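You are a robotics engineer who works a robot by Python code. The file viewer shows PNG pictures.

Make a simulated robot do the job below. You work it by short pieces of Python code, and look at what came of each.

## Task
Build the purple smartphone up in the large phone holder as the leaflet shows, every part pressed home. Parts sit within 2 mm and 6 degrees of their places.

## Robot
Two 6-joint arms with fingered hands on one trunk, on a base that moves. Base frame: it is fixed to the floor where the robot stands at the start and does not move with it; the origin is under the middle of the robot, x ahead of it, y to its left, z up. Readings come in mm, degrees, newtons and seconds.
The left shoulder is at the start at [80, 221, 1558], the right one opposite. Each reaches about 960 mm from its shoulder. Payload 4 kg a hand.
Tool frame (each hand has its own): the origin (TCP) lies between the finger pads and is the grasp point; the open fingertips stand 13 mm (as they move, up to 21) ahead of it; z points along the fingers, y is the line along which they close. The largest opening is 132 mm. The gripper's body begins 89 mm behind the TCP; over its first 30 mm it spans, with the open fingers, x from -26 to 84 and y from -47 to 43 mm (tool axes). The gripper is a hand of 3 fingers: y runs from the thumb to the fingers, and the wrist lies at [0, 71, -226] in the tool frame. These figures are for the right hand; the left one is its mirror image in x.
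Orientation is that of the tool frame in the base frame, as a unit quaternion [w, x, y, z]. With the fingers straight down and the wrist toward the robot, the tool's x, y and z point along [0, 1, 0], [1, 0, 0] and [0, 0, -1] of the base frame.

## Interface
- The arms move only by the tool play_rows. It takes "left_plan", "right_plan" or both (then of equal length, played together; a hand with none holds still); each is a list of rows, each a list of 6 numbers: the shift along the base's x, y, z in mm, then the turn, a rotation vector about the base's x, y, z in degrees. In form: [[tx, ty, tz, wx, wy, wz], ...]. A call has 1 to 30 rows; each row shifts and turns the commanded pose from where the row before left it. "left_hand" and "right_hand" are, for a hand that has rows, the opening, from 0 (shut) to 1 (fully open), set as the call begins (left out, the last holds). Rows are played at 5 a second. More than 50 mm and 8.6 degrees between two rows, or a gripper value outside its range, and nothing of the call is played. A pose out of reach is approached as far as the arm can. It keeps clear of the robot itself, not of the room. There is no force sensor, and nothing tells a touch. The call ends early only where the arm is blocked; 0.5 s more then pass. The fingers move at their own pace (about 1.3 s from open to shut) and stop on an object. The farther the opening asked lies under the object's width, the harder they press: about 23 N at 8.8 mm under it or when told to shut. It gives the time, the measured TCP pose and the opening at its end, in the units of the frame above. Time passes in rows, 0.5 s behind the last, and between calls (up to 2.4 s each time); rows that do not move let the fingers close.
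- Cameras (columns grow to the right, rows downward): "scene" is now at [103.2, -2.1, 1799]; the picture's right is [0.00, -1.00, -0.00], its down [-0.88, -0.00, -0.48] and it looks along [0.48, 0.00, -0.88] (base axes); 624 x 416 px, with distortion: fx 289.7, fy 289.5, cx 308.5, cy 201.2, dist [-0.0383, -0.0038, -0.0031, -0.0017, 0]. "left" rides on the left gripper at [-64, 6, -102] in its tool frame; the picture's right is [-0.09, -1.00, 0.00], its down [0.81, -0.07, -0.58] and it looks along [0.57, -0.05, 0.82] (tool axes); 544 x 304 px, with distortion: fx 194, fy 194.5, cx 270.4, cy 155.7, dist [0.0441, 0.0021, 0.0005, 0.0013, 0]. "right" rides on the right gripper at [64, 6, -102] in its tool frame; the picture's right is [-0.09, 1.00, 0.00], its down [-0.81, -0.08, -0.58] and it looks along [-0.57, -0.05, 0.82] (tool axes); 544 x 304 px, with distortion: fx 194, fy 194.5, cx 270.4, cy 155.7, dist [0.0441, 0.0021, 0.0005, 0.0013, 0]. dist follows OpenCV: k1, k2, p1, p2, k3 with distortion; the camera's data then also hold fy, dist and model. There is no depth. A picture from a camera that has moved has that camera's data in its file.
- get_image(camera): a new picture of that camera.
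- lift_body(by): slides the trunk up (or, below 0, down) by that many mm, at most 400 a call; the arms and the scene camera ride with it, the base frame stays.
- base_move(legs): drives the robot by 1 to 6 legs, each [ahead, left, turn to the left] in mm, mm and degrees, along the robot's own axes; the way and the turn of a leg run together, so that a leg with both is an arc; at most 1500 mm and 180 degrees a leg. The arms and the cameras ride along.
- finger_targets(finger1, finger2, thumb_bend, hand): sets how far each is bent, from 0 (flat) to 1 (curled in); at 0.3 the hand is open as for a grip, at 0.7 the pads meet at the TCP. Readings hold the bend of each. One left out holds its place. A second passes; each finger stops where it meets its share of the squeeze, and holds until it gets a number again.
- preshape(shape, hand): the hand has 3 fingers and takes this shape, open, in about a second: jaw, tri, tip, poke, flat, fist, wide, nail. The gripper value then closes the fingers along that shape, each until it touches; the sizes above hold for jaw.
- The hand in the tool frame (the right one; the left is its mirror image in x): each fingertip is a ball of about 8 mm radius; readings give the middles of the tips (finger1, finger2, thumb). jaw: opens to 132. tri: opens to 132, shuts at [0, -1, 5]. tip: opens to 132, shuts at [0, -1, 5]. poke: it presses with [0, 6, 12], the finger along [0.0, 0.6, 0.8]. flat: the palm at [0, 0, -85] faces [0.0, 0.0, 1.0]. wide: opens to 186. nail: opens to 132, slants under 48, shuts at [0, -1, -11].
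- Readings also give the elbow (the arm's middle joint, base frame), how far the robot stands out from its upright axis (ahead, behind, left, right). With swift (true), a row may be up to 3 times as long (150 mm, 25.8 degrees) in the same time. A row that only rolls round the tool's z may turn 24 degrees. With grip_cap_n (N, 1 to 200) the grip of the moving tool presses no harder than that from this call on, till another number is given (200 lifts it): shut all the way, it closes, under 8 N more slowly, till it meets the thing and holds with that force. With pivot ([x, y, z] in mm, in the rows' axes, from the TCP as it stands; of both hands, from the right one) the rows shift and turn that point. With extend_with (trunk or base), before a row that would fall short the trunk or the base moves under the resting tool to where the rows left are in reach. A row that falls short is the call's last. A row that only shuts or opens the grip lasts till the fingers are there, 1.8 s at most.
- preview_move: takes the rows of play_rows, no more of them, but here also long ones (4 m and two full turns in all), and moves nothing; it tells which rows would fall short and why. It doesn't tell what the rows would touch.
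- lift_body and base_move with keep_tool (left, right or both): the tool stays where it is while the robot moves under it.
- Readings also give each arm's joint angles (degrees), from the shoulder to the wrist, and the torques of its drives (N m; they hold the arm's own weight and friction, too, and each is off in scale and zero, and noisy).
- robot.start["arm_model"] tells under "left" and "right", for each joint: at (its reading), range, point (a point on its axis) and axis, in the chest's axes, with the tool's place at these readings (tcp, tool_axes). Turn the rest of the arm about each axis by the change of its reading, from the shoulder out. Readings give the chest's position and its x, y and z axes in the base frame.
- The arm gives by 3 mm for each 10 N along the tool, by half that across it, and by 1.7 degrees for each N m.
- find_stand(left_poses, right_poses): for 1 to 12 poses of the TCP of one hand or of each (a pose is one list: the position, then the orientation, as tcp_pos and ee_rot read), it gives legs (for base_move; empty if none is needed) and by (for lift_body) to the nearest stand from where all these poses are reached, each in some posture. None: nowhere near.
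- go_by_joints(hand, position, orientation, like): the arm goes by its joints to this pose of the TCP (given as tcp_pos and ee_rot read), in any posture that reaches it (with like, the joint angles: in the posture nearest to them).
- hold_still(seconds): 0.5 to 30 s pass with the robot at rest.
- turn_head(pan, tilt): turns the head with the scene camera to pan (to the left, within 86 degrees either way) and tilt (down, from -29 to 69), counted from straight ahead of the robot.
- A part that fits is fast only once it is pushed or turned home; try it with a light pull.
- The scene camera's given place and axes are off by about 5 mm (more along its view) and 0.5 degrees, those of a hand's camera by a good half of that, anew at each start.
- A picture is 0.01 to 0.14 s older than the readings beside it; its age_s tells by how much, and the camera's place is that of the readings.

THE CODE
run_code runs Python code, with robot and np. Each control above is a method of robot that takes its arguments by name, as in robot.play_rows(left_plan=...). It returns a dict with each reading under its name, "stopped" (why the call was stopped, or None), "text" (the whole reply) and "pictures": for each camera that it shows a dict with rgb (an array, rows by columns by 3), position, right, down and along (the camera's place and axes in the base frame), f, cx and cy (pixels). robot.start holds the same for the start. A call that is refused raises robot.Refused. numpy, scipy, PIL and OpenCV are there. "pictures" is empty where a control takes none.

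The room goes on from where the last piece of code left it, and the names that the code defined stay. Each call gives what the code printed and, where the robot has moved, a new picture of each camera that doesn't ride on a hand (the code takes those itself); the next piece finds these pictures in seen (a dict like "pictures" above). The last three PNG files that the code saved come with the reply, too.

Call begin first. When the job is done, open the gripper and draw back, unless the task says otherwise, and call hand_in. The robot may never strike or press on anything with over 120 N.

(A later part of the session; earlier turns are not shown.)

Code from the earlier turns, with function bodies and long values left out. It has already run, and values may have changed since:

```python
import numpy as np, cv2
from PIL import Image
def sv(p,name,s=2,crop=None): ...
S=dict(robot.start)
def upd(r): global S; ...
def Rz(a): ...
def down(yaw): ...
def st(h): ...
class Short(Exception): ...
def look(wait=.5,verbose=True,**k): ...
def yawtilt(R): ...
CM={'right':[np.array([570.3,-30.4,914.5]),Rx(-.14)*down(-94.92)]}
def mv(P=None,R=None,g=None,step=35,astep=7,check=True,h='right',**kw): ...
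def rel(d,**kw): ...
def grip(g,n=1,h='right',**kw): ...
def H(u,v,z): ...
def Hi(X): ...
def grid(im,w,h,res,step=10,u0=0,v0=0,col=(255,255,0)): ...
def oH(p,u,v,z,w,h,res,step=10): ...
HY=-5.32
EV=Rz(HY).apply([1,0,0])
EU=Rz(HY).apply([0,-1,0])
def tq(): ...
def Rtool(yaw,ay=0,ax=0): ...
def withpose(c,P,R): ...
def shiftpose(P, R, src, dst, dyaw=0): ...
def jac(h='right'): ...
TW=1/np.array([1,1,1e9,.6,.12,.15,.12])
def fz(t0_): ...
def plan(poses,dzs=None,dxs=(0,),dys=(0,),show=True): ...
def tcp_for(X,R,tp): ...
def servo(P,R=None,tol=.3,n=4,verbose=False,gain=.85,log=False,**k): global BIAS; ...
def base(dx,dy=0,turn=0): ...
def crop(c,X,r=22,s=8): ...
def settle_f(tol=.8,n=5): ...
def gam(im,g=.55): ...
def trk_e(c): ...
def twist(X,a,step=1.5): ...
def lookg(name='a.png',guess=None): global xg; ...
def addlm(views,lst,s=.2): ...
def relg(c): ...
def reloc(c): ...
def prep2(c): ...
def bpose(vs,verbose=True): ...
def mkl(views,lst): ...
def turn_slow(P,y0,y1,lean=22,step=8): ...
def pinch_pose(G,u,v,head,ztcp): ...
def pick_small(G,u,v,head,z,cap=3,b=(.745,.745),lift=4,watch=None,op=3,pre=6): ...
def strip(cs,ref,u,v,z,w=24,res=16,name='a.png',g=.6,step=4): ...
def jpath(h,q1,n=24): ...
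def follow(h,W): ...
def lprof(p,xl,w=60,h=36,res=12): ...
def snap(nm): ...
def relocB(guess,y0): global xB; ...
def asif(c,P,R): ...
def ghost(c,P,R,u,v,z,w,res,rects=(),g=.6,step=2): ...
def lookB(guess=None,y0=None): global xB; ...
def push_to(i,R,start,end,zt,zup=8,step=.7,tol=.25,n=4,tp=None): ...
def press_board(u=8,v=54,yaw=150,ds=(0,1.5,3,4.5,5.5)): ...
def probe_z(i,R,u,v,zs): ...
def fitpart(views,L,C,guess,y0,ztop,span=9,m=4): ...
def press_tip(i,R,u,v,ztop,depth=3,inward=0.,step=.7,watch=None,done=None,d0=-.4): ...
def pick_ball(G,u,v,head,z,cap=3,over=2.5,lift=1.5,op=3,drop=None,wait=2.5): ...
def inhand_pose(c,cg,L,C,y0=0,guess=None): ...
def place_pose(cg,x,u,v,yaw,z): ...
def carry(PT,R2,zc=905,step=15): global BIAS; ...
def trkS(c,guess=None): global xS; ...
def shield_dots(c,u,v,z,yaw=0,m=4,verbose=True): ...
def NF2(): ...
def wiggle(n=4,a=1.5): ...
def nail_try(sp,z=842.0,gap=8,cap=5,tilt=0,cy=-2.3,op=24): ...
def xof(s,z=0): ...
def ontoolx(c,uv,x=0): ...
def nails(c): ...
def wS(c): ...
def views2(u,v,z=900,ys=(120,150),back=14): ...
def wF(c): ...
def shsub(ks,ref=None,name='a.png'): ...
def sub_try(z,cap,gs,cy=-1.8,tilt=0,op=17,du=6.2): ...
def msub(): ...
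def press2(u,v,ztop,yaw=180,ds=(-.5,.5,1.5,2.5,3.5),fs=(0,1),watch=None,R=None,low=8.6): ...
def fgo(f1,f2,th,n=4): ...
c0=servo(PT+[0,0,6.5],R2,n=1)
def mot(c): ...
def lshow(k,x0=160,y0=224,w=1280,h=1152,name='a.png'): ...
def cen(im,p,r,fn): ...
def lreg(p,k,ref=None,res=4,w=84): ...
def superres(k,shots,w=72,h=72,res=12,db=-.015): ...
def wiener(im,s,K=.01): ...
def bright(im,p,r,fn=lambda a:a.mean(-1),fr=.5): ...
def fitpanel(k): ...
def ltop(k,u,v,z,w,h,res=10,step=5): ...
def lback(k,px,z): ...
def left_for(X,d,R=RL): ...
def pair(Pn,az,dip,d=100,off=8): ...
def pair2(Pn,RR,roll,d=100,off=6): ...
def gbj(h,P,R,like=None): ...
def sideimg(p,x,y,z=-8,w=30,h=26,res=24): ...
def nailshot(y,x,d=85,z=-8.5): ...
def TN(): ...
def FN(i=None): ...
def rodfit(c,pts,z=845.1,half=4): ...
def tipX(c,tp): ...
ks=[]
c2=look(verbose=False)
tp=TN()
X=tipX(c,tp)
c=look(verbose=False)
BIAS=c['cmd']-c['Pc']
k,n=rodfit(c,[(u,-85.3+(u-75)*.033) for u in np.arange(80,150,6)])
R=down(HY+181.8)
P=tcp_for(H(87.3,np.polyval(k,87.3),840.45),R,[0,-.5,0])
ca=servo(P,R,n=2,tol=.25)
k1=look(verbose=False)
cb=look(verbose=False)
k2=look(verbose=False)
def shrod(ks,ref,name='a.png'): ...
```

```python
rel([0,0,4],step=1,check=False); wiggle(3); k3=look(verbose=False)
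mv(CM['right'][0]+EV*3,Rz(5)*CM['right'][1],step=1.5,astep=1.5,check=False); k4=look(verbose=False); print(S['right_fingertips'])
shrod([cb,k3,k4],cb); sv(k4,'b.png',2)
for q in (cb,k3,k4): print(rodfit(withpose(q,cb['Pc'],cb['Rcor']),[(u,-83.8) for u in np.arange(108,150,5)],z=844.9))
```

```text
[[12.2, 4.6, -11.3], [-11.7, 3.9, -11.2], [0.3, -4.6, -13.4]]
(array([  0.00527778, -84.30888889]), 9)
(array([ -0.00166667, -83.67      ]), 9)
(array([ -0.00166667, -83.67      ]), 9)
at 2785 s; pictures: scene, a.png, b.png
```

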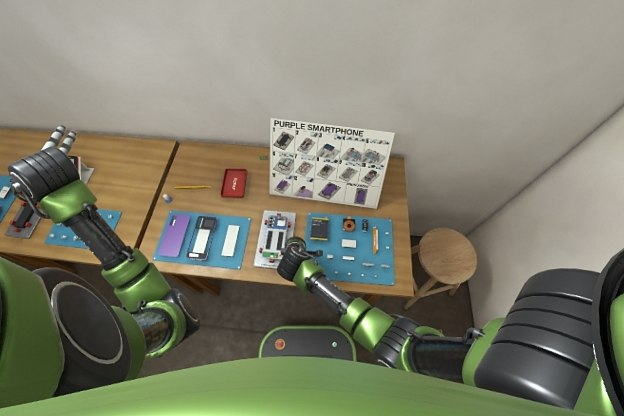

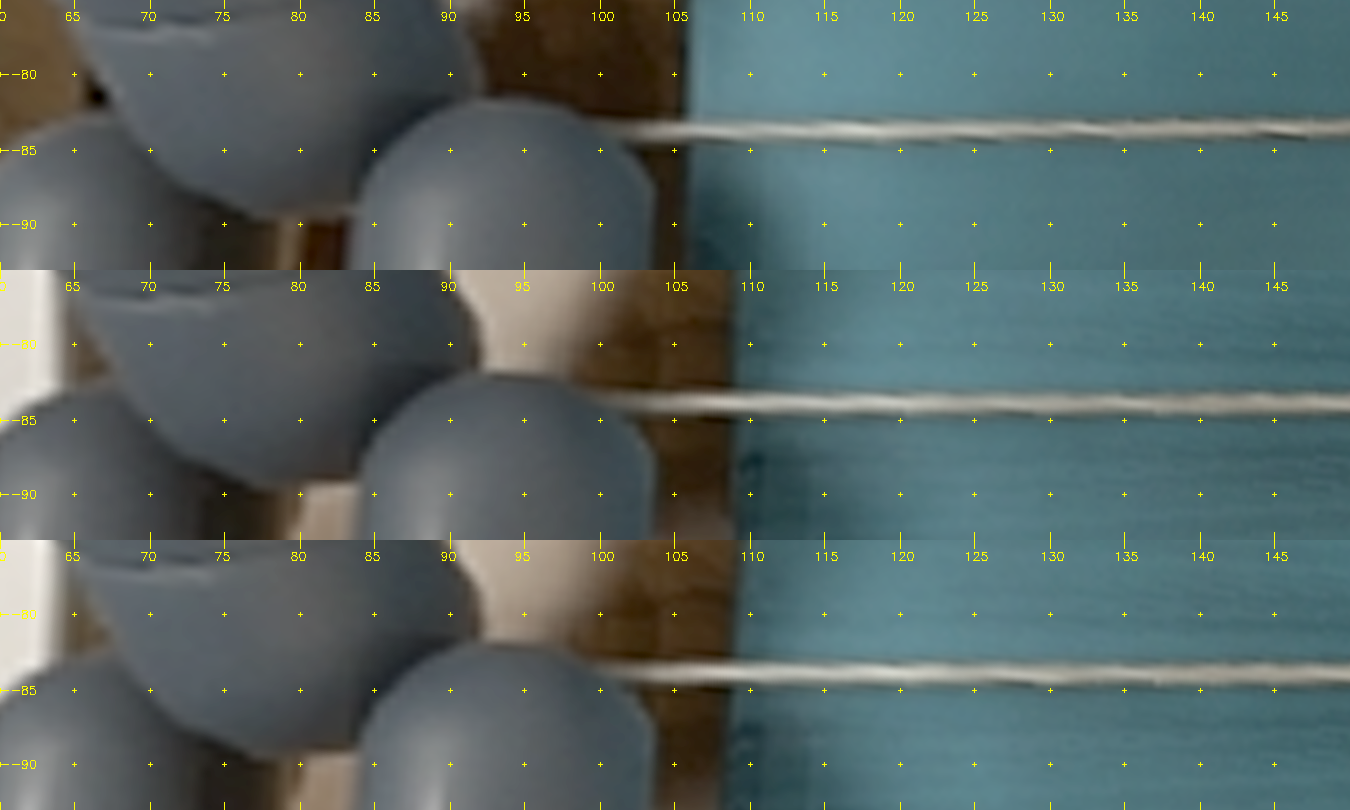

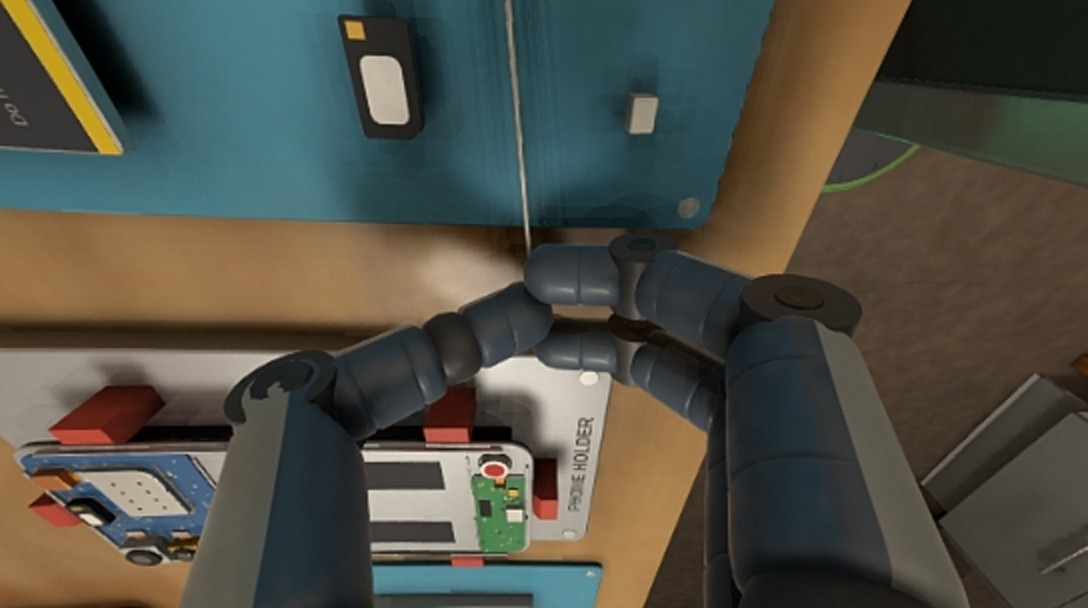

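```python
cg=cb; PT,R2=shiftpose(cg['Pc'],cg['Rcor'],H(69.0,-83.85,0),H(-32.6,32.55,0),-90.1); PT[2]=867.1; print(Hi(PT),yawtilt(R2)-[HY,0,0])
mv(np.r_[CM['right'][0][:2],895],step=6); mv(H(40,-10,895),R2,step=10,astep=4); mv(np.r_[PT[:2],890]+BIAS,R2,step=10); print(S['right_fingertips'])
c=look(); BIAS=c['cmd']-c['Pc']; print(rodfit(withpose(c,cb['Pc'],cb['Rcor']),[(u,-83.8) for u in np.arange(108,150,5)],z=844.9))
mv(PT+BIAS+[0,0,10],R2,step=3); c0=servo(PT+[0,0,10],R2,n=2); print(rodfit(withpose(c0,cb['Pc'],cb['Rcor']),[(u,-83.8) for u in np.arange(108,150,5)],z=844.9)); sv(c0,'a.png',2)
```

```text
[-34.27355331  14.78939774 867.1       ] [91.80502802 -0.04950188 -0.08354835]
Traceback (most recent call last):
  File "code314", line 2, in <module>
    mv(np.r_[CM['right'][0][:2],895],step=6); mv(H(40,-10,895),R2,step=10,astep=4); mv(np.r_[PT[:2],890]+BIAS,R2,step=10); print(S['right_fingertips'])
                                                                                    ~~^^^^^^^^^^^^^^^^^^^^^^^^^^^^^^^^^^^
  File "code28", line 28, in mv
    if not ok: raise Short(t)
               ^^^^^^^^^^^^^^
Short: right hand would fall short: row 1, 2, 3 (row 1: the arm is stretched; short by 6.0 mm and 0.0 degrees; the last pose is in reach with the trunk moved by -100.0 mm; with extend_with the robot looks for a place from which the rows are in reach)
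right fingertips at the last pose, as now bent (base frame): [[626.0, 1.0, 901.0], [650.0, 0.0, 901.0], [638.0, -9.0, 903.0]]
at 2793 s; pictures: scene
```

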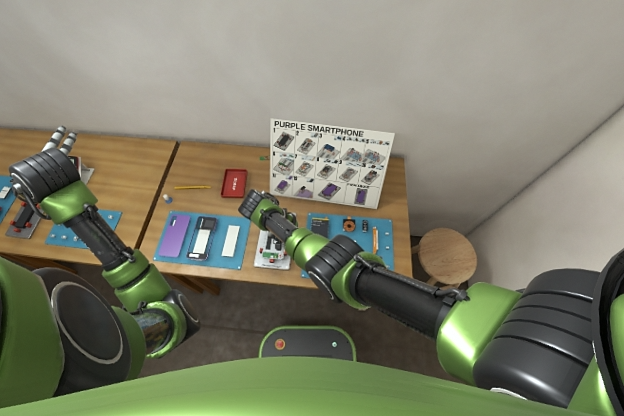

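```python
plan([(PT,R2),(PT+[0,0,25],R2)],dzs=(0,-50),dys=(100,150))
mv(H(120,0,900),step=12); base(0,140); st('right')
mv(np.r_[PT[:2],892]+BIAS,R2,step=8); c=look(sp=4,sr=.5); BIAS=c['cmd']-c['Pc']; print(BIAS,S['right_fingertips']); print(rodfit(withpose(c,cb['Pc'],cb['Rcor']),[(u,-83.8) for u in np.arange(108,150,5)],z=844.9))
mv(PT+BIAS+[0,0,11],R2,step=3); c0=servo(PT+[0,0,11],R2,n=2); print(rodfit(withpose(c0,cb['Pc'],cb['Rcor']),[(u,-83.8) for u in np.arange(108,150,5)],z=844.9)); sv(c0,'a.png',2)
```

```text
[(np.float64(13.7), -50, 0, 100, [[42.0, -101.0, -46.0], [51.0, -106.0, -49.0]]), (np.float64(12.4), 0, 0, 150, [[34.0, -91.0, -46.0], [46.0, -97.0, -49.0]]), (np.float64(12.3), -50, 0, 150, [[54.0, -102.0, -52.0], [61.0, -107.0, -55.0]])]
base [ 139.7 -151.7   -0.1] -> [136.9, -10.2, -0.1]
right t 2797.4 [608.3 -17.9 900.1] rv [ 0.  -0.2 86.1] gap 0.0 J [-35.8, 19.1, 0.0, 57.8, -30.4, -103.0, -50.2] chestz 1581.4
loc {'hTL': 0.16, 'frS1': 0.1, 'frS3': 0.01, 'frS4': 0.26, 'bat2': 0.15, 'bat4': 0.09} {'stripLL': (14, 0.01), 'stripLR': (14, -0.03), 'stripLB': (3, 0.01), 'stripLT': (3, 0.06), 'stripRL': (14, -0.02), 'stripRR': (14, -0.06), 'stripRB': (3, 0.04), 'stripRT': (3, -0.1), 'frisL': (9, -0.08), 'frisR': (9, 0.04), 'frisT': (9, 0.07), 'plateL': (4, 0.16), 'plateR': (9, -0.06), 'plateT': (8, -0.02), 'matLT': (2, 0.05), 'sTRR': (1, 0.11), 'sBLL': (1, -0.09), 'sBRR': (2, 0.1), 'sTR': (2, -0.11), 'sTT': (3, -0.0)} d [-0.03 -0.2  -0.55  0.06  0.07  0.08] sig [0.05 0.04 0.04 0.03 0.05 0.02]
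[-0.09562672 -0.0249502   0.88477904] [[12.2, 4.6, -11.3], [-12.6, 2.8, -12.0], [0.5, -3.8, -13.0]]
(array([ -0.00138889, -82.02037037]), 9)
servo [-33.68, 14.61, 878.11] [91.46, -0.12, 0.26] err [ 0.23  0.57 -0.01] n 16 bias [-0.3 -0.2  1. ]
(array([  0.00611111, -82.3137037 ]), 9)
at 2804 s; pictures: scene, a.png
```

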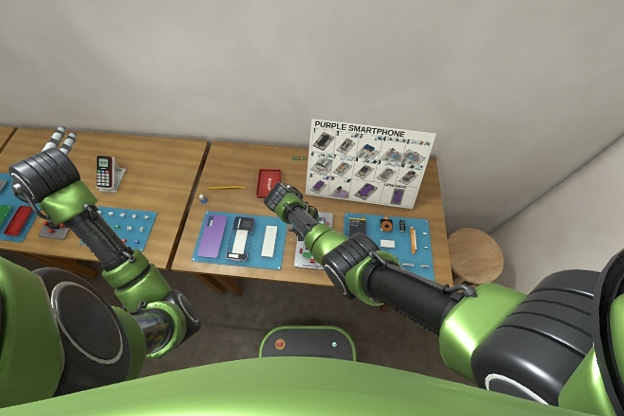

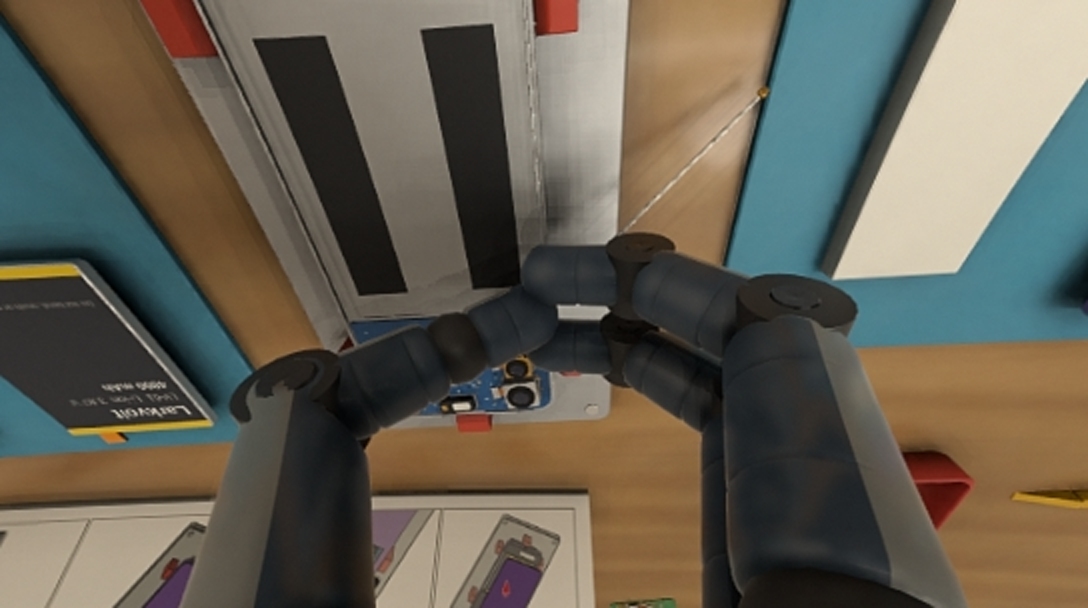

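```python
rel([0,0,25],step=8); grip(40/132,2,grip_cap_n=200); VC=[]
for (u,v,y) in ((-70,-10,110),(-75,-10,150),(-90,-10,178)):
    try: mv(H(u,v,903)+BIAS,HY+y); VC.append(look(verbose=False)); print(VC[-1]['nfid'])
    except Short as e: print(str(e)[:200])
sv(VC[-1],'a.png',2); Image.fromarray(np.hstack([grid(gam(oH(q,-70,0,846,100,110,7,0),.8),100,110,7,10,-70,0) for q in (VC[0],VC[-1])])).save('b.png')
```

```text
16
18
9
at 2812 s; pictures: scene, a.png, b.png
```

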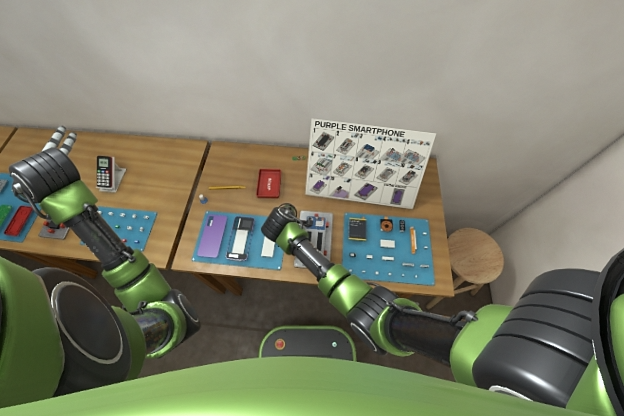

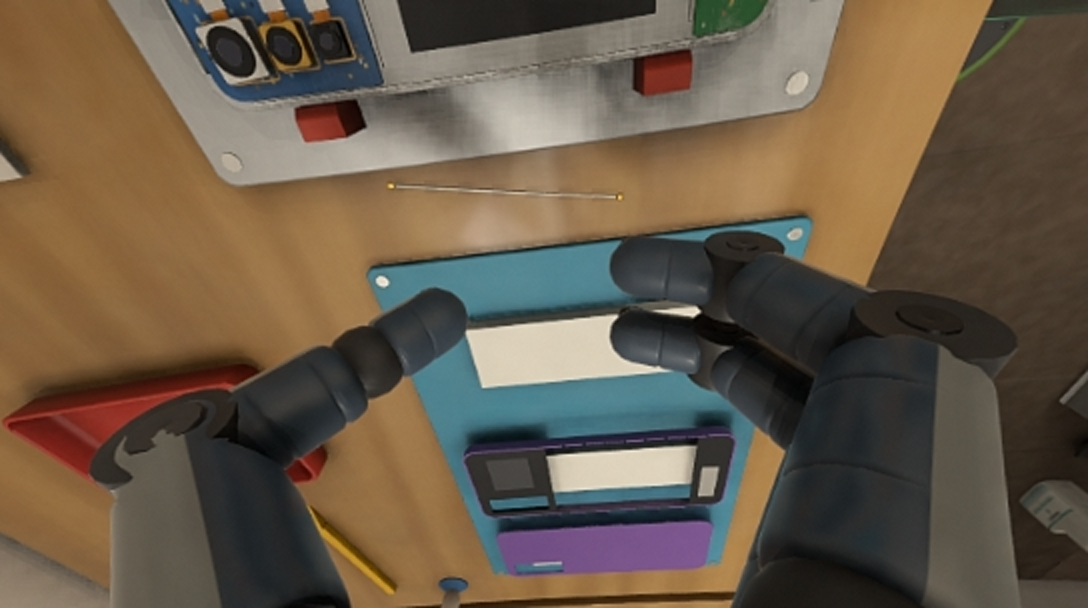

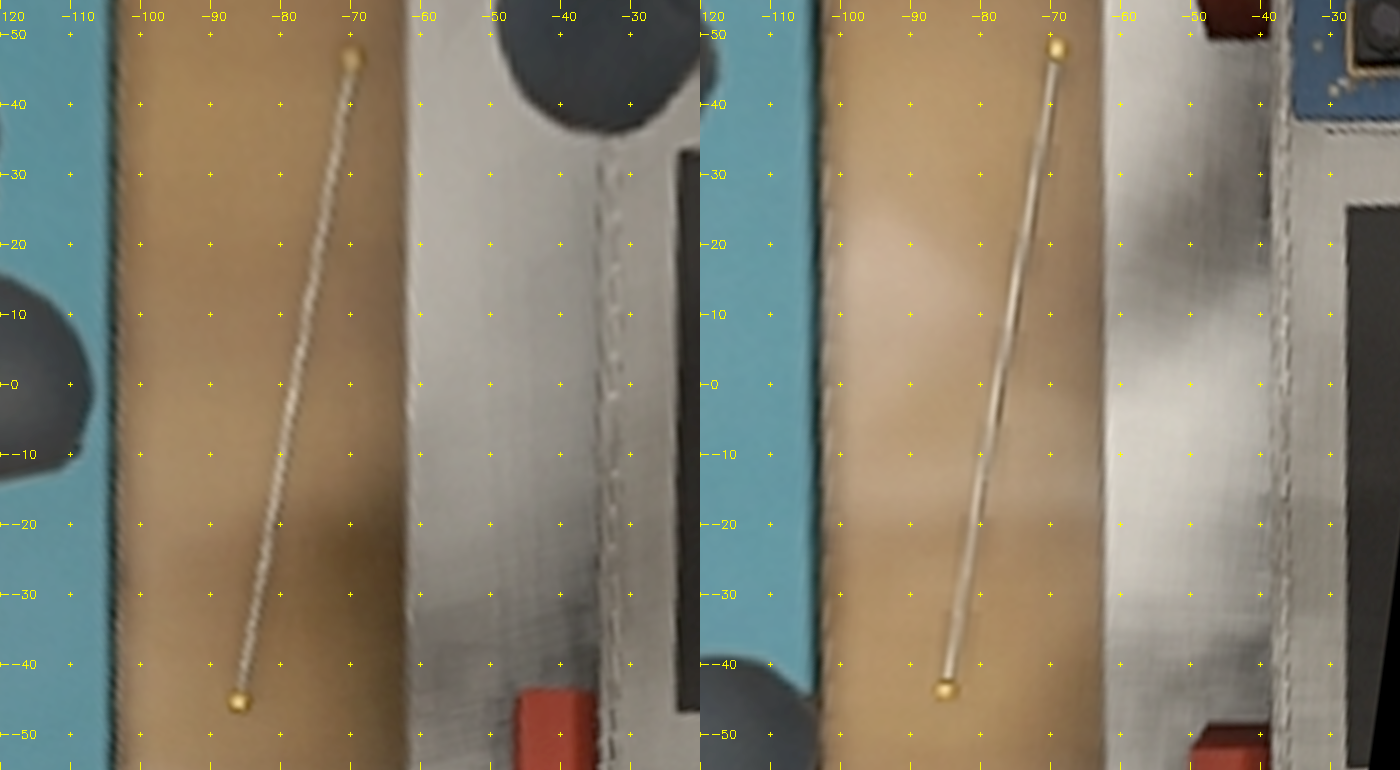

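```python
sv(c,'a.png',2)
upd(robot.hold_still(seconds=2)); k5=look(verbose=False)
Image.fromarray(np.hstack([grid(gam(oH(q,-80,0,841.4,50,110,9,0),.8),50,110,9,10,-80,0) for q in (VC[0],VC[1],VC[2],k5)])).save('b.png')
```

```text
at 2815 s; pictures: scene, a.png, b.png
```

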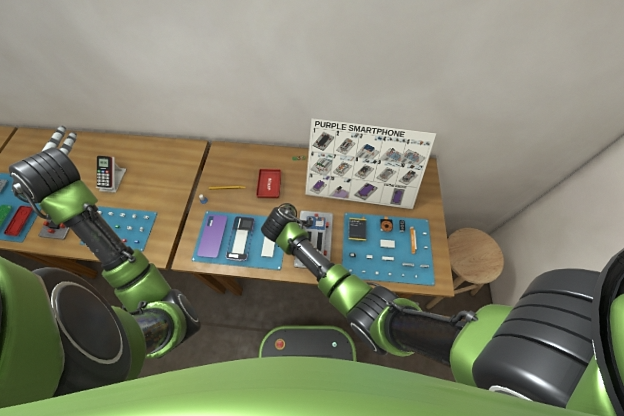

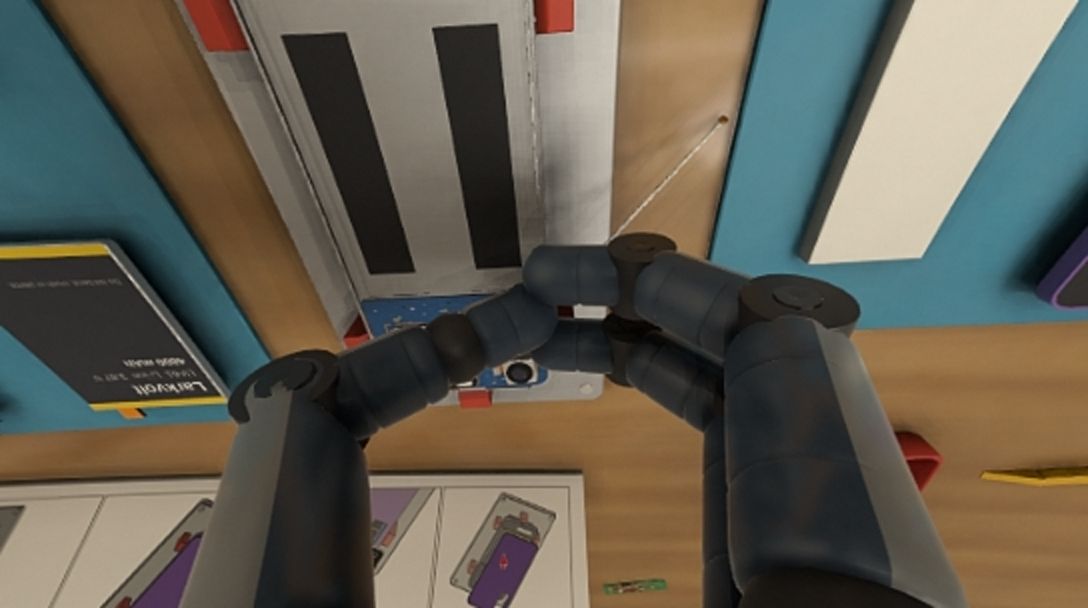

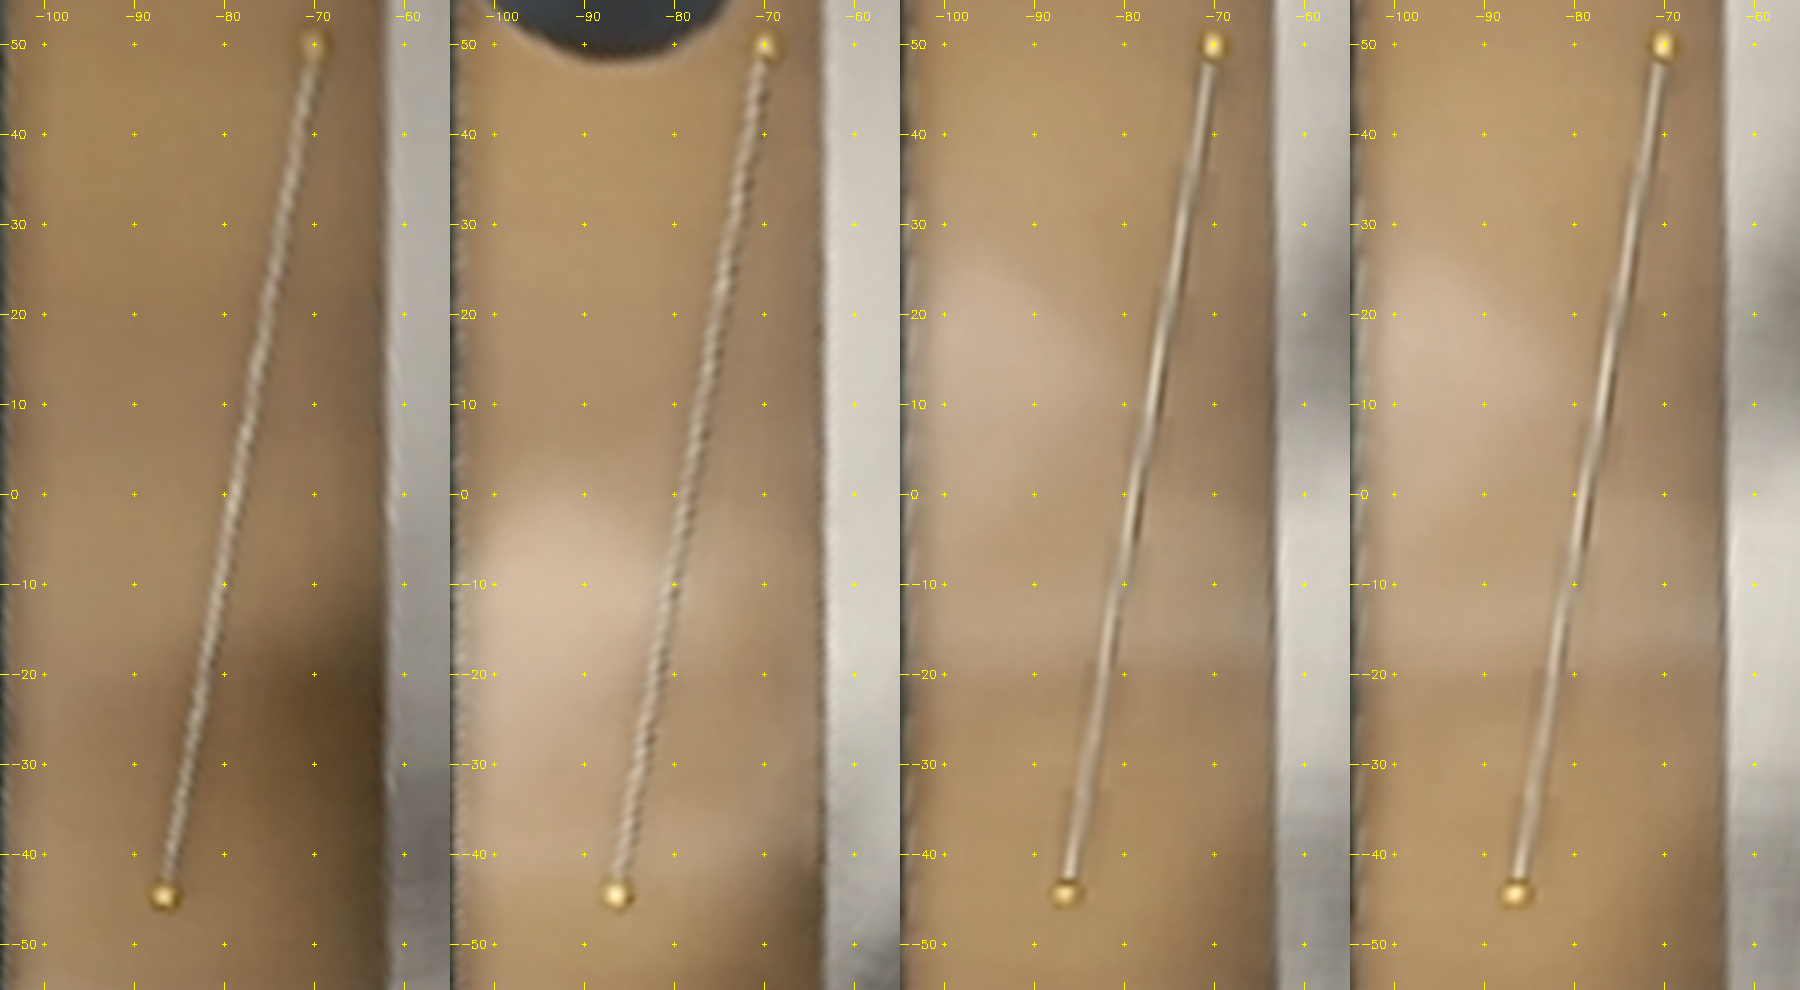

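```python
rA=np.array([-86.5,-44.6]); rB=np.array([-70.1,49.8]); ry=np.degrees(np.arctan2(*(rB-rA)[::-1]))-90; print(ry,np.linalg.norm(rB-rA))
Rp=Rtool(HY+90+ry,0,-5); Rq=Rtool(HY+90,0,-5)
ps=[(H(-86,-27,838),Rp),(H(-86,-27,880),Rp),(H(-33,-46,867),Rq),(H(-33,-46,885),Rq)]
for dx in (-50,0): 
    for dy in (0,60,120): plan(ps,dzs=(0,-30,-60),dxs=(dx,),dys=(dy,))
```

```text
-9.85556091681427 95.81398645291824
[(np.float64(2.3), -60, -50, 0, [[24.0, -92.0, -34.0], [45.0, -105.0, -39.0], [61.0, -104.0, -52.0], [65.0, -107.0, -54.0]]), (-60.8, -30, -50, 0, [[14.0, -83.0, -31.0], [33.0, -97.0, -36.0], [53.0, -99.0, -49.0], [58.0, -102.0, -51.0]]), (-75.5, 0, -50, 0, [[14.0, -78.0, -29.0], [14.0, -85.0, -31.0], [42.0, -92.0, -46.0], [49.0, -96.0, -48.0]])]
[(np.float64(11.5), -60, -50, 60, [[45.0, -99.0, -42.0], [58.0, -107.0, -46.0], [69.0, -104.0, -59.0], [73.0, -106.0, -60.0]]), (np.float64(8.9), -30, -50, 60, [[31.0, -90.0, -38.0], [49.0, -101.0, -43.0], [62.0, -98.0, -56.0], [67.0, -102.0, -58.0]]), (-58.1, 0, -50, 60, [[14.0, -79.0, -33.0], [38.0, -94.0, -40.0], [54.0, -93.0, -53.0], [59.0, -96.0, -55.0]])]
[(np.float64(19.4), -30, -50, 120, [[45.0, -93.0, -46.0], [59.0, -102.0, -50.0], [69.0, -97.0, -63.0], [73.0, -100.0, -64.0]]), (np.float64(11.5), -60, -50, 120, [[55.0, -100.0, -49.0], [66.0, -107.0, -53.0], [75.0, -101.0, -65.0], [79.0, -104.0, -67.0]]), (np.float64(8.1), 0, -50, 120, [[30.0, -85.0, -41.0], [50.0, -96.0, -47.0], [61.0, -92.0, -59.0], [66.0, -95.0, -61.0]])]
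[(np.float64(12.7), -30, 0, 0, [[35.0, -95.0, -31.0], [51.0, -105.0, -35.0], [65.0, -103.0, -48.0], [69.0, -107.0, -49.0]]), (np.float64(5.3), -60, 0, 0, [[48.0, -103.0, -34.0], [60.0, -111.0, -38.0], [72.0, -109.0, -50.0], [76.0, -111.0, -52.0]]), (-55.0, 0, 0, 0, [[14.0, -82.0, -27.0], [41.0, -98.0, -33.0], [56.0, -98.0, -45.0], [62.0, -101.0, -47.0]])]
[(np.float64(16.0), 0, 0, 60, [[38.0, -91.0, -35.0], [54.0, -101.0, -40.0], [65.0, -97.0, -52.0], [70.0, -100.0, -53.0]]), (np.float64(12.1), -30, 0, 60, [[50.0, -99.0, -38.0], [63.0, -107.0, -42.0], [73.0, -102.0, -54.0], [77.0, -105.0, -56.0]]), (np.float64(4.2), -60, 0, 60, [[60.0, -105.0, -41.0], [70.0, -112.0, -44.0], [79.0, -107.0, -57.0], [83.0, -110.0, -59.0]])]
[(np.float64(20.8), 0, 0, 120, [[50.0, -93.0, -42.0], [63.0, -101.0, -46.0], [71.0, -95.0, -59.0], [76.0, -98.0, -60.0]]), (np.float64(12.9), -30, 0, 120, [[60.0, -99.0, -45.0], [71.0, -106.0, -49.0], [78.0, -100.0, -61.0], [82.0, -102.0, -63.0]]), (np.float64(5.6), -60, 0, 120, [[68.0, -104.0, -48.0], [77.0, -111.0, -51.0], [85.0, -104.0, -64.0], [88.0, -107.0, -66.0]])]
at 2815 s; pictures: none, as the robot has not moved
```

```python
import inspect
rel([0,0,15])
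base(0,120)
print(Hi(CM['right'][0]),yawtilt(CM['right'][1])-[HY,0,0])
mv(H(-86,-20,905),Rtool(HY+130),astep=5)
c=look(); st('right')
sv(c,'a.png',2)
```

```text
base [136.9 -10.2  -0.1] -> [141.6, 107.5, 0.0]
[-210.52630243  -20.88429871  917.99970573] [178.05847705  -0.14722631   0.21681615]
loc {'lBR': 0.12, 'lTR': 0.18, 'frS3': 0.13, 'frS4': 0.06, 'shL': 0.17, 'shR': 0.12, 'earp': 0.16} {'stripLL': (14, -0.05), 'stripLR': (14, 0.03), 'stripLB': (3, 0.05), 'stripLT': (3, -0.08), 'stripRL': (11, -0.16), 'stripRR': (8, -0.05), 'stripRT': (3, -0.12), 'frisL': (3, 0.21), 'frisR': (10, -0.12), 'frisB': (9, 0.02), 'frisT': (9, -0.03), 'plateL': (6, 0.15), 'plateR': (7, 0.07), 'plateT': (7, -0.01), 'matLB': (7, -0.16), 'matLT': (4, -0.04), 'sTRR': (3, -0.0), 'sTRT': (2, 0.02), 'sBLT': (2, 0.08), 'sTR': (2, -0.18), 'sTT': (3, 0.02)} d [-0.56 -0.21  0.26  0.01  0.02 -0.01] sig [0.05 0.05 0.05 0.03 0.04 0.02]
right t 2821.1 [606.2  51.8 907.1] rv [  0.1  -0.3 124.8] gap 39.8 J [-32.4, 5.5, 0.0, 77.4, -40.2, -82.9, -87.0] chestz 1582.2
at 2821 s; pictures: scene, a.png
```

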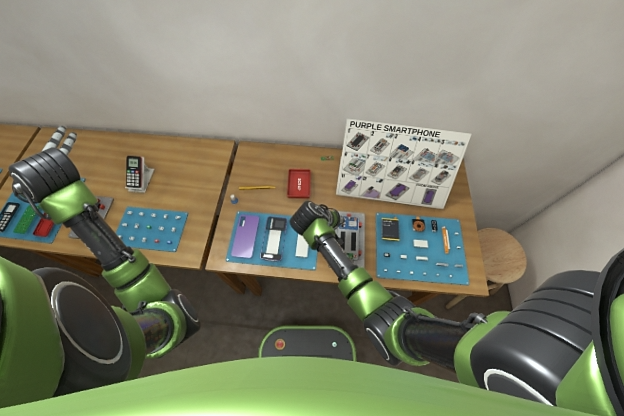

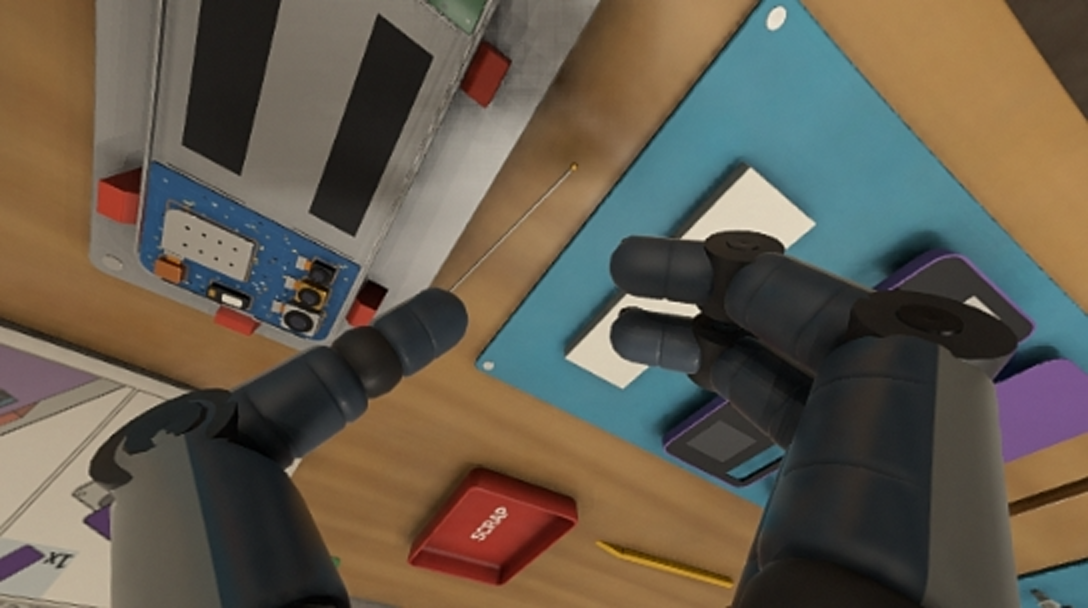

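```python
print(yawtilt(Rp)-[HY,0,0],yawtilt(Rq)-[HY,0,0],rA,rB,ry)
mv(H(-86.3,-27.5,880),Rp,astep=5,step=10)
grip(6/132,6,grip_cap_n=200); c1=look(); print(S['right_finger_gap'],S['right_fingertips'],S['right_bend'])
grip(2/132,6); c2=look(); print(S['right_finger_gap'],S['right_fingertips'],S['right_bend'])
grip(0,6,grip_cap_n=5); upd(robot.hold_still(seconds=2)); c3=look(); print(S['right_finger_gap'],S['right_fingertips'],S['right_bend'])
st('right')
sv(c2,'a.png',2)
Image.fromarray(np.hstack([gam(crop(c,c['Pc']+c['Rcor'].apply([0,0,-3]),r=45,s=5),.6) for c in (c1,c2,c3)])).save('b.png')
```

```text
[80.14443908  4.82564121 -1.30888767] [90.          4.97846197 -0.46359078] [-86.5 -44.6] [-70.1  49.8] -9.85556091681427
loc {'hBL': 0.09, 'lTR': 0.23, 'txt1': 0.12, 'frS1': 0.14, 'frS2': 0.16, 'subC': 0.09} {'stripLL': (6, 0.04), 'stripLR': (6, -0.03), 'stripLB': (3, 0.03), 'stripLT': (3, -0.03), 'stripRL': (6, 0.01), 'stripRR': (5, -0.03), 'stripRB': (3, 0.04), 'frisL': (10, -0.02), 'frisR': (8, -0.05), 'plateR': (6, -0.11), 'plateB': (4, -0.78), 'plateT': (7, 0.05), 'matLT': (2, -0.25), 'sTLT': (2, 0.07), 'sBLT': (2, -0.0), 'sBRR': (3, 0.07), 'sBRT': (2, 0.06), 'sTR': (2, 0.09), 'sTT': (1, 0.12), 'sBR': (2, 0.18)} d [-0.74 -0.37  0.3  -0.05 -0.02  0.15] sig [0.06 0.06 0.04 0.04 0.04 0.04]
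5.7 [[12.0, 11.2, -11.1], [-11.6, 11.5, -10.1], [-0.4, -12.1, -11.7]] [0.73, 0.73, 0.56]
loc {'hBL': 0.09, 'lTR': 0.38, 'txt1': 0.15, 'frS1': 0.2, 'frS2': 0.14, 'earp': 0.12, 'subC': 0.11} {'stripLL': (6, 0.06), 'stripLR': (6, -0.01), 'stripLB': (3, 0.04), 'stripRL': (5, 0.0), 'stripRR': (6, -0.02), 'stripRB': (3, 0.08), 'frisL': (9, -0.03), 'frisR': (9, -0.06), 'plateR': (7, -0.12), 'plateB': (3, -0.79), 'plateT': (7, -0.09), 'matLT': (2, -0.18), 'sTLT': (2, 0.08), 'sBLT': (2, 0.0), 'sBRR': (3, 0.06), 'sBRT': (2, 0.07), 'sTR': (2, 0.17), 'sBR': (2, 0.16)} d [-0.74 -0.36  0.28 -0.06 -0.02  0.16] sig [0.07 0.05 0.04 0.03 0.04 0.04]
0.0 [[12.1, 2.3, -11.3], [-11.8, 2.0, -10.3], [0.0, -3.2, -14.1]] [0.77, 0.77, 0.62]
loc {'hBL': 0.03, 'lTR': 0.38, 'txt1': 0.15, 'frS1': 0.19, 'frS2': 0.14, 'subC': 0.13} {'stripLL': (6, 0.04), 'stripLR': (6, -0.0), 'stripLB': (3, 0.02), 'stripLT': (1, -0.45), 'stripRL': (5, -0.0), 'stripRR': (6, -0.03), 'stripRB': (3, 0.09), 'frisL': (9, -0.04), 'frisR': (9, -0.04), 'plateR': (6, -0.08), 'plateB': (5, -0.7), 'plateT': (8, 0.02), 'matLT': (2, -0.22), 'sTLT': (2, 0.1), 'sBLT': (2, 0.05), 'sBRR': (3, -0.02), 'sBRT': (2, 0.09), 'sTR': (2, -0.01), 'sTT': (3, 0.11), 'sBR': (2, 0.15)} d [-0.75 -0.36  0.29 -0.06 -0.01  0.16] sig [0.06 0.05 0.04 0.03 0.04 0.04]
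0.0 [[12.2, 4.2, -10.8], [-11.8, 3.7, -11.1], [0.0, -4.1, -12.4]] [0.76, 0.76, 0.62]
right t 2838.3 [599.9  50.6 880.7] rv [ 3.1 -4.2 75. ] gap 0.0 J [-28.4, 12.6, 0.0, 64.7, -25.3, -101.8, -46.2] chestz 1582.2
at 2839 s; pictures: scene, a.png, b.png
```

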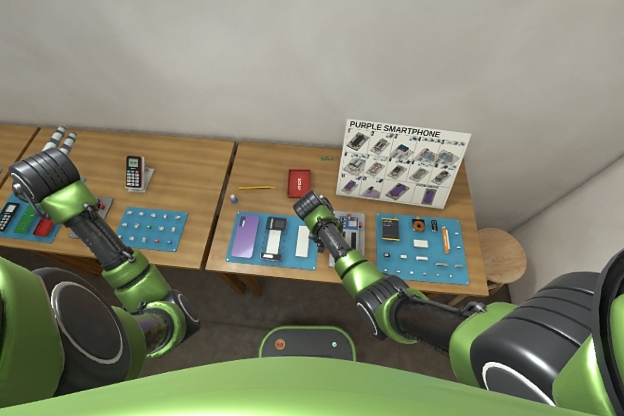

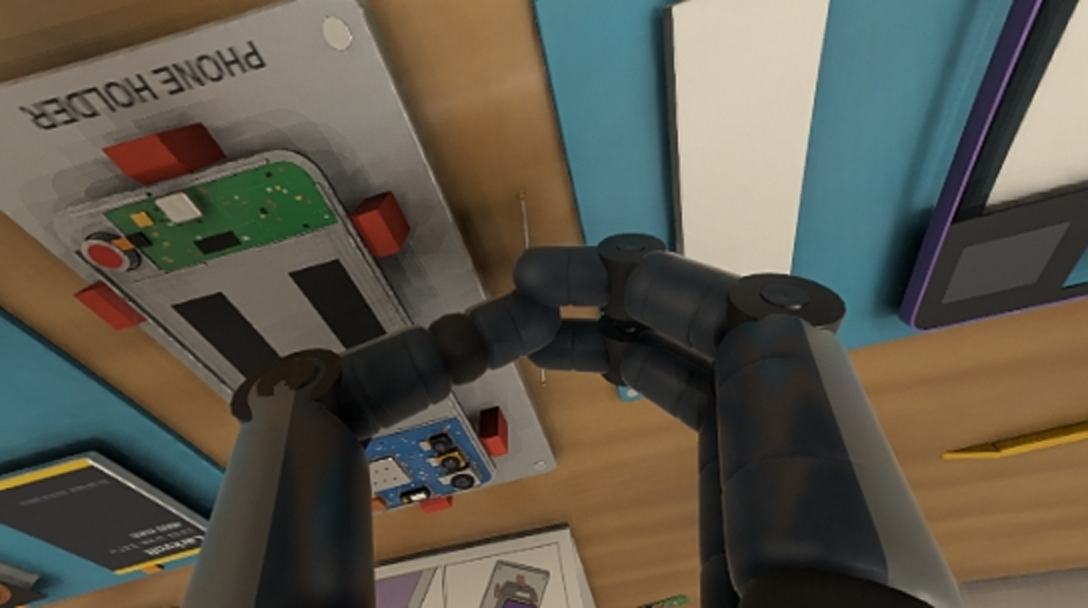

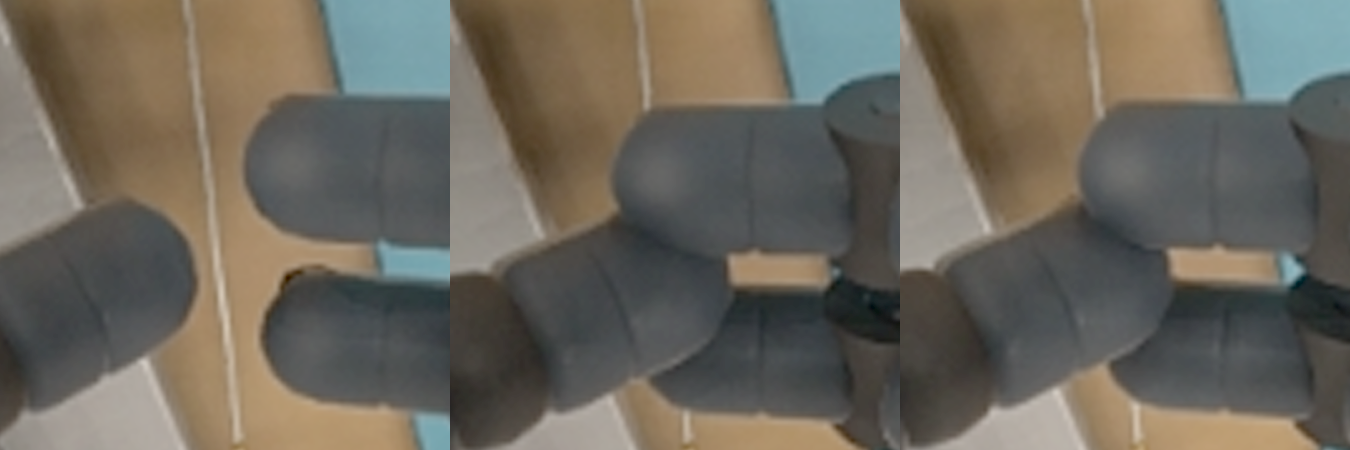

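```python
grip(10/132,6,grip_cap_n=200); grip(4/132,6); print(S['right_finger_gap'],S['right_fingertips'],S['right_bend'])
P=H(-85.8,-27.5,838.)
mv(P+BIAS+[0,0,20],Rp,step=8); c1=servo(P+[0,0,20],Rp,n=2)
mv(P+BIAS+[0,0,10],Rp,step=3,check=False); c2=servo(P+[0,0,10],Rp,n=2); t0_=tq()
print(S['right_finger_gap'],S['right_fingertips'])
sv(c2,'a.png',2)
Image.fromarray(np.hstack([gam(crop(c,c['Pc']+c['Rcor'].apply([0,0,-3]),r=80,s=4),.6) for c in (c1,c2)])).save('b.png')
```

```text
4.2 [[12.5, 10.3, -10.5], [-11.8, 10.4, -11.5], [-0.6, -11.0, -12.4]] [0.74, 0.74, 0.56]
servo [-85.93, -27.11, 857.77] [80.36, 5.07, -1.21] err [-0.4  -0.1   0.23] n 16 bias [ 1.5  0.6 -0.1]
servo [-85.75, -27.41, 848.13] [80.33, 4.58, -1.42] err [-0.08  0.06 -0.13] n 13 bias [ 1.4  0.6 -0.2]
4.2 [[12.5, 10.3, -10.5], [-11.8, 10.4, -11.5], [-0.6, -11.0, -12.4]]
at 2850 s; pictures: scene, a.png, b.png
```

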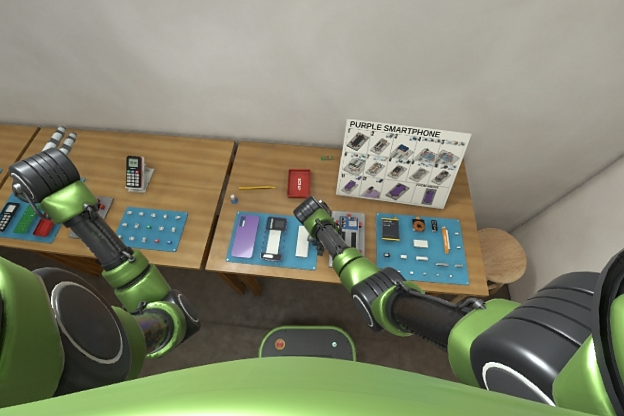

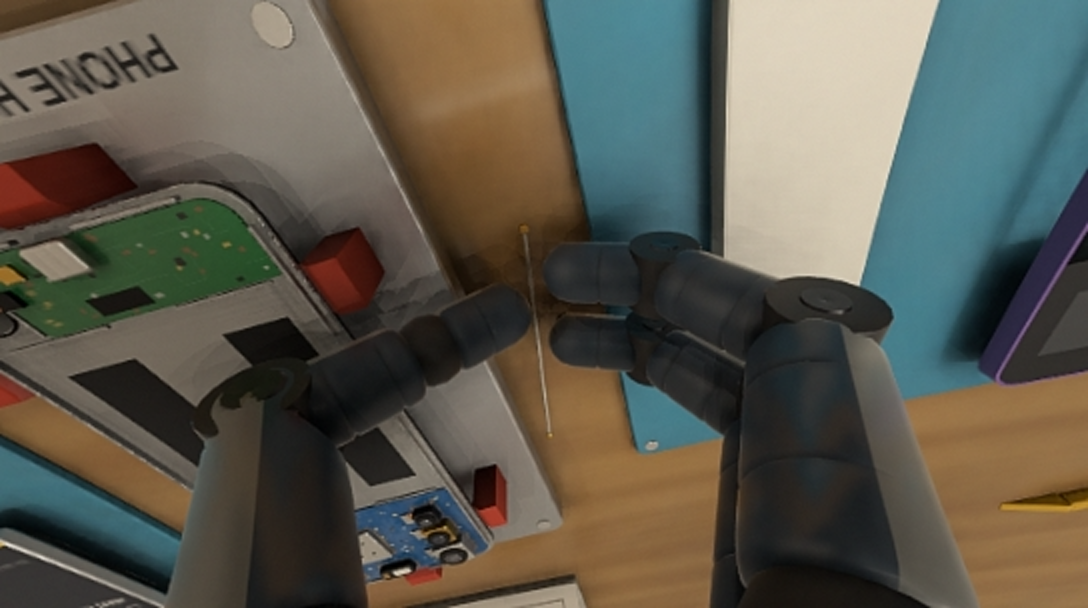

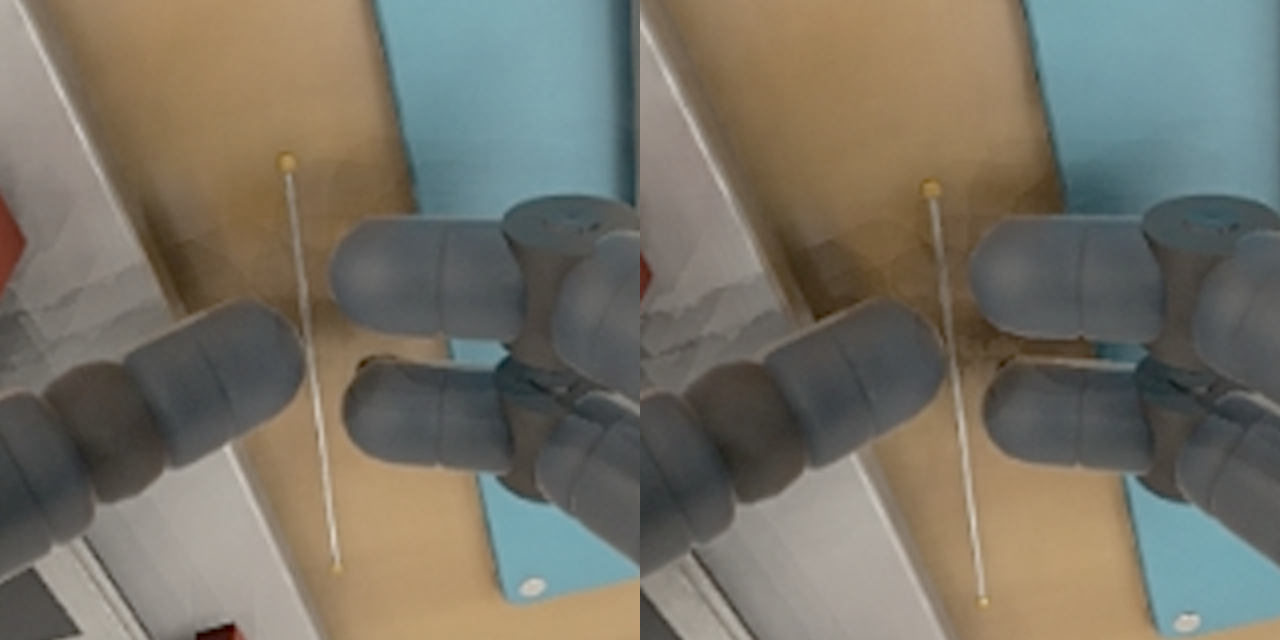

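```python
cs=[]
for dz in (6,4,2.5,1.5,.7,0):
    mv(P+BIAS+[0,0,dz],Rp,step=1.5,check=False); c=look(verbose=False,wait=0,sp=2.5); cs.append(c)
    F=fz(t0_); print(dz,Hi(c['Pc']).round(2),c['nfid'],'F',round(F,1),S['right_fingertips'])
    if F>7: break
Image.fromarray(np.hstack([gam(crop(c,c['Pc']+c['Rcor'].apply([0,0,-3]),r=70,s=4),.6) for c in (cs[0],cs[-1])])).save('b.png')
```

```text
6 [-85.64 -27.44 843.79] 12 F 2.0 [[12.5, 10.3, -10.5], [-11.8, 10.4, -11.5], [-0.6, -11.0, -12.4]]
4 [-85.44 -27.34 843.15] 13 F 5.0 [[12.5, 10.3, -10.5], [-11.8, 10.4, -11.5], [-0.6, -11.0, -12.4]]
2.5 [-85.86 -26.35 841.28] 5 F 10.2 [[12.5, 10.3, -10.5], [-11.8, 10.4, -11.5], [-0.6, -11.0, -12.4]]
at 2853 s; pictures: scene, b.png
```

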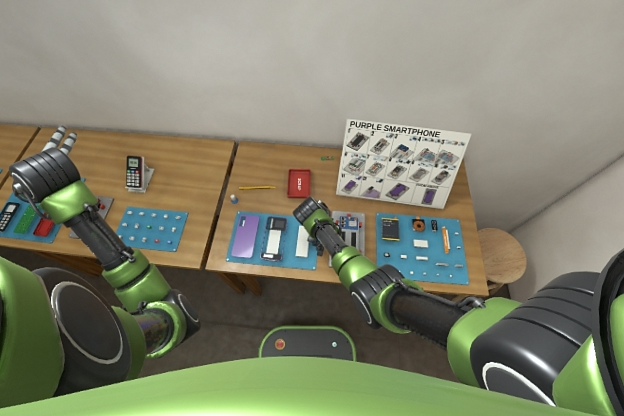

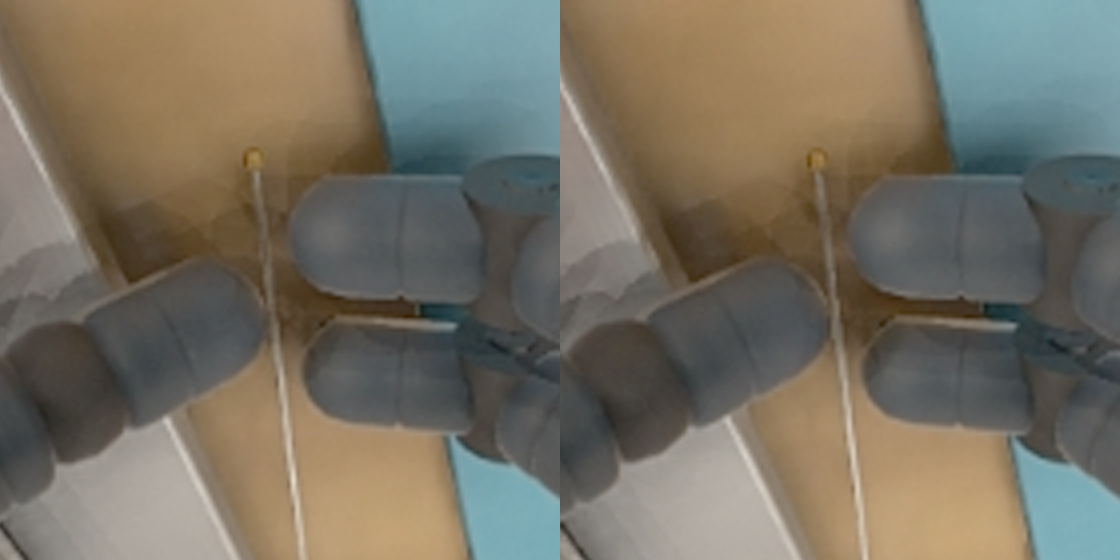

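```python
t1=tq(); print((t1-t0_).round(2)); J=jac(); print(J.shape); print(TW)
for c in [c2]+cs: print((yawtilt(c['Rcor'])-[HY,0,0]).round(2),(yawtilt(c['R'])-[HY,0,0]).round(2),Hi(c['tcp']).round(1))
mv(P+BIAS+[0,0,10],Rp,step=3,check=False); print(fz(t0_),(tq()-t0_).round(2))
```

```text
[ 0.43 -3.6  -0.23 -2.54  0.25  0.84  0.09]
(7, 3)
[1.         1.         0.         1.66666667 8.33333333 6.66666667 8.33333333]
[80.33  4.58 -1.42] [80.14  4.44 -1.4 ] [-85.7 -27.3 847.6]
[80.39  4.51 -1.39] [80.14  4.43 -1.52] [-85.9 -27.5 844.3]
[80.36  4.18 -1.38] [80.27  4.1  -1.35] [-85.3 -27.2 843.7]
[80.45  4.68 -1.12] [80.16  3.87 -1.32] [-85.2 -27.2 843.6]
2.3671699861863793 [-0.2  -0.13 -0.29 -0.91  0.15  0.08  0.05]
at 2854 s; pictures: scene
```

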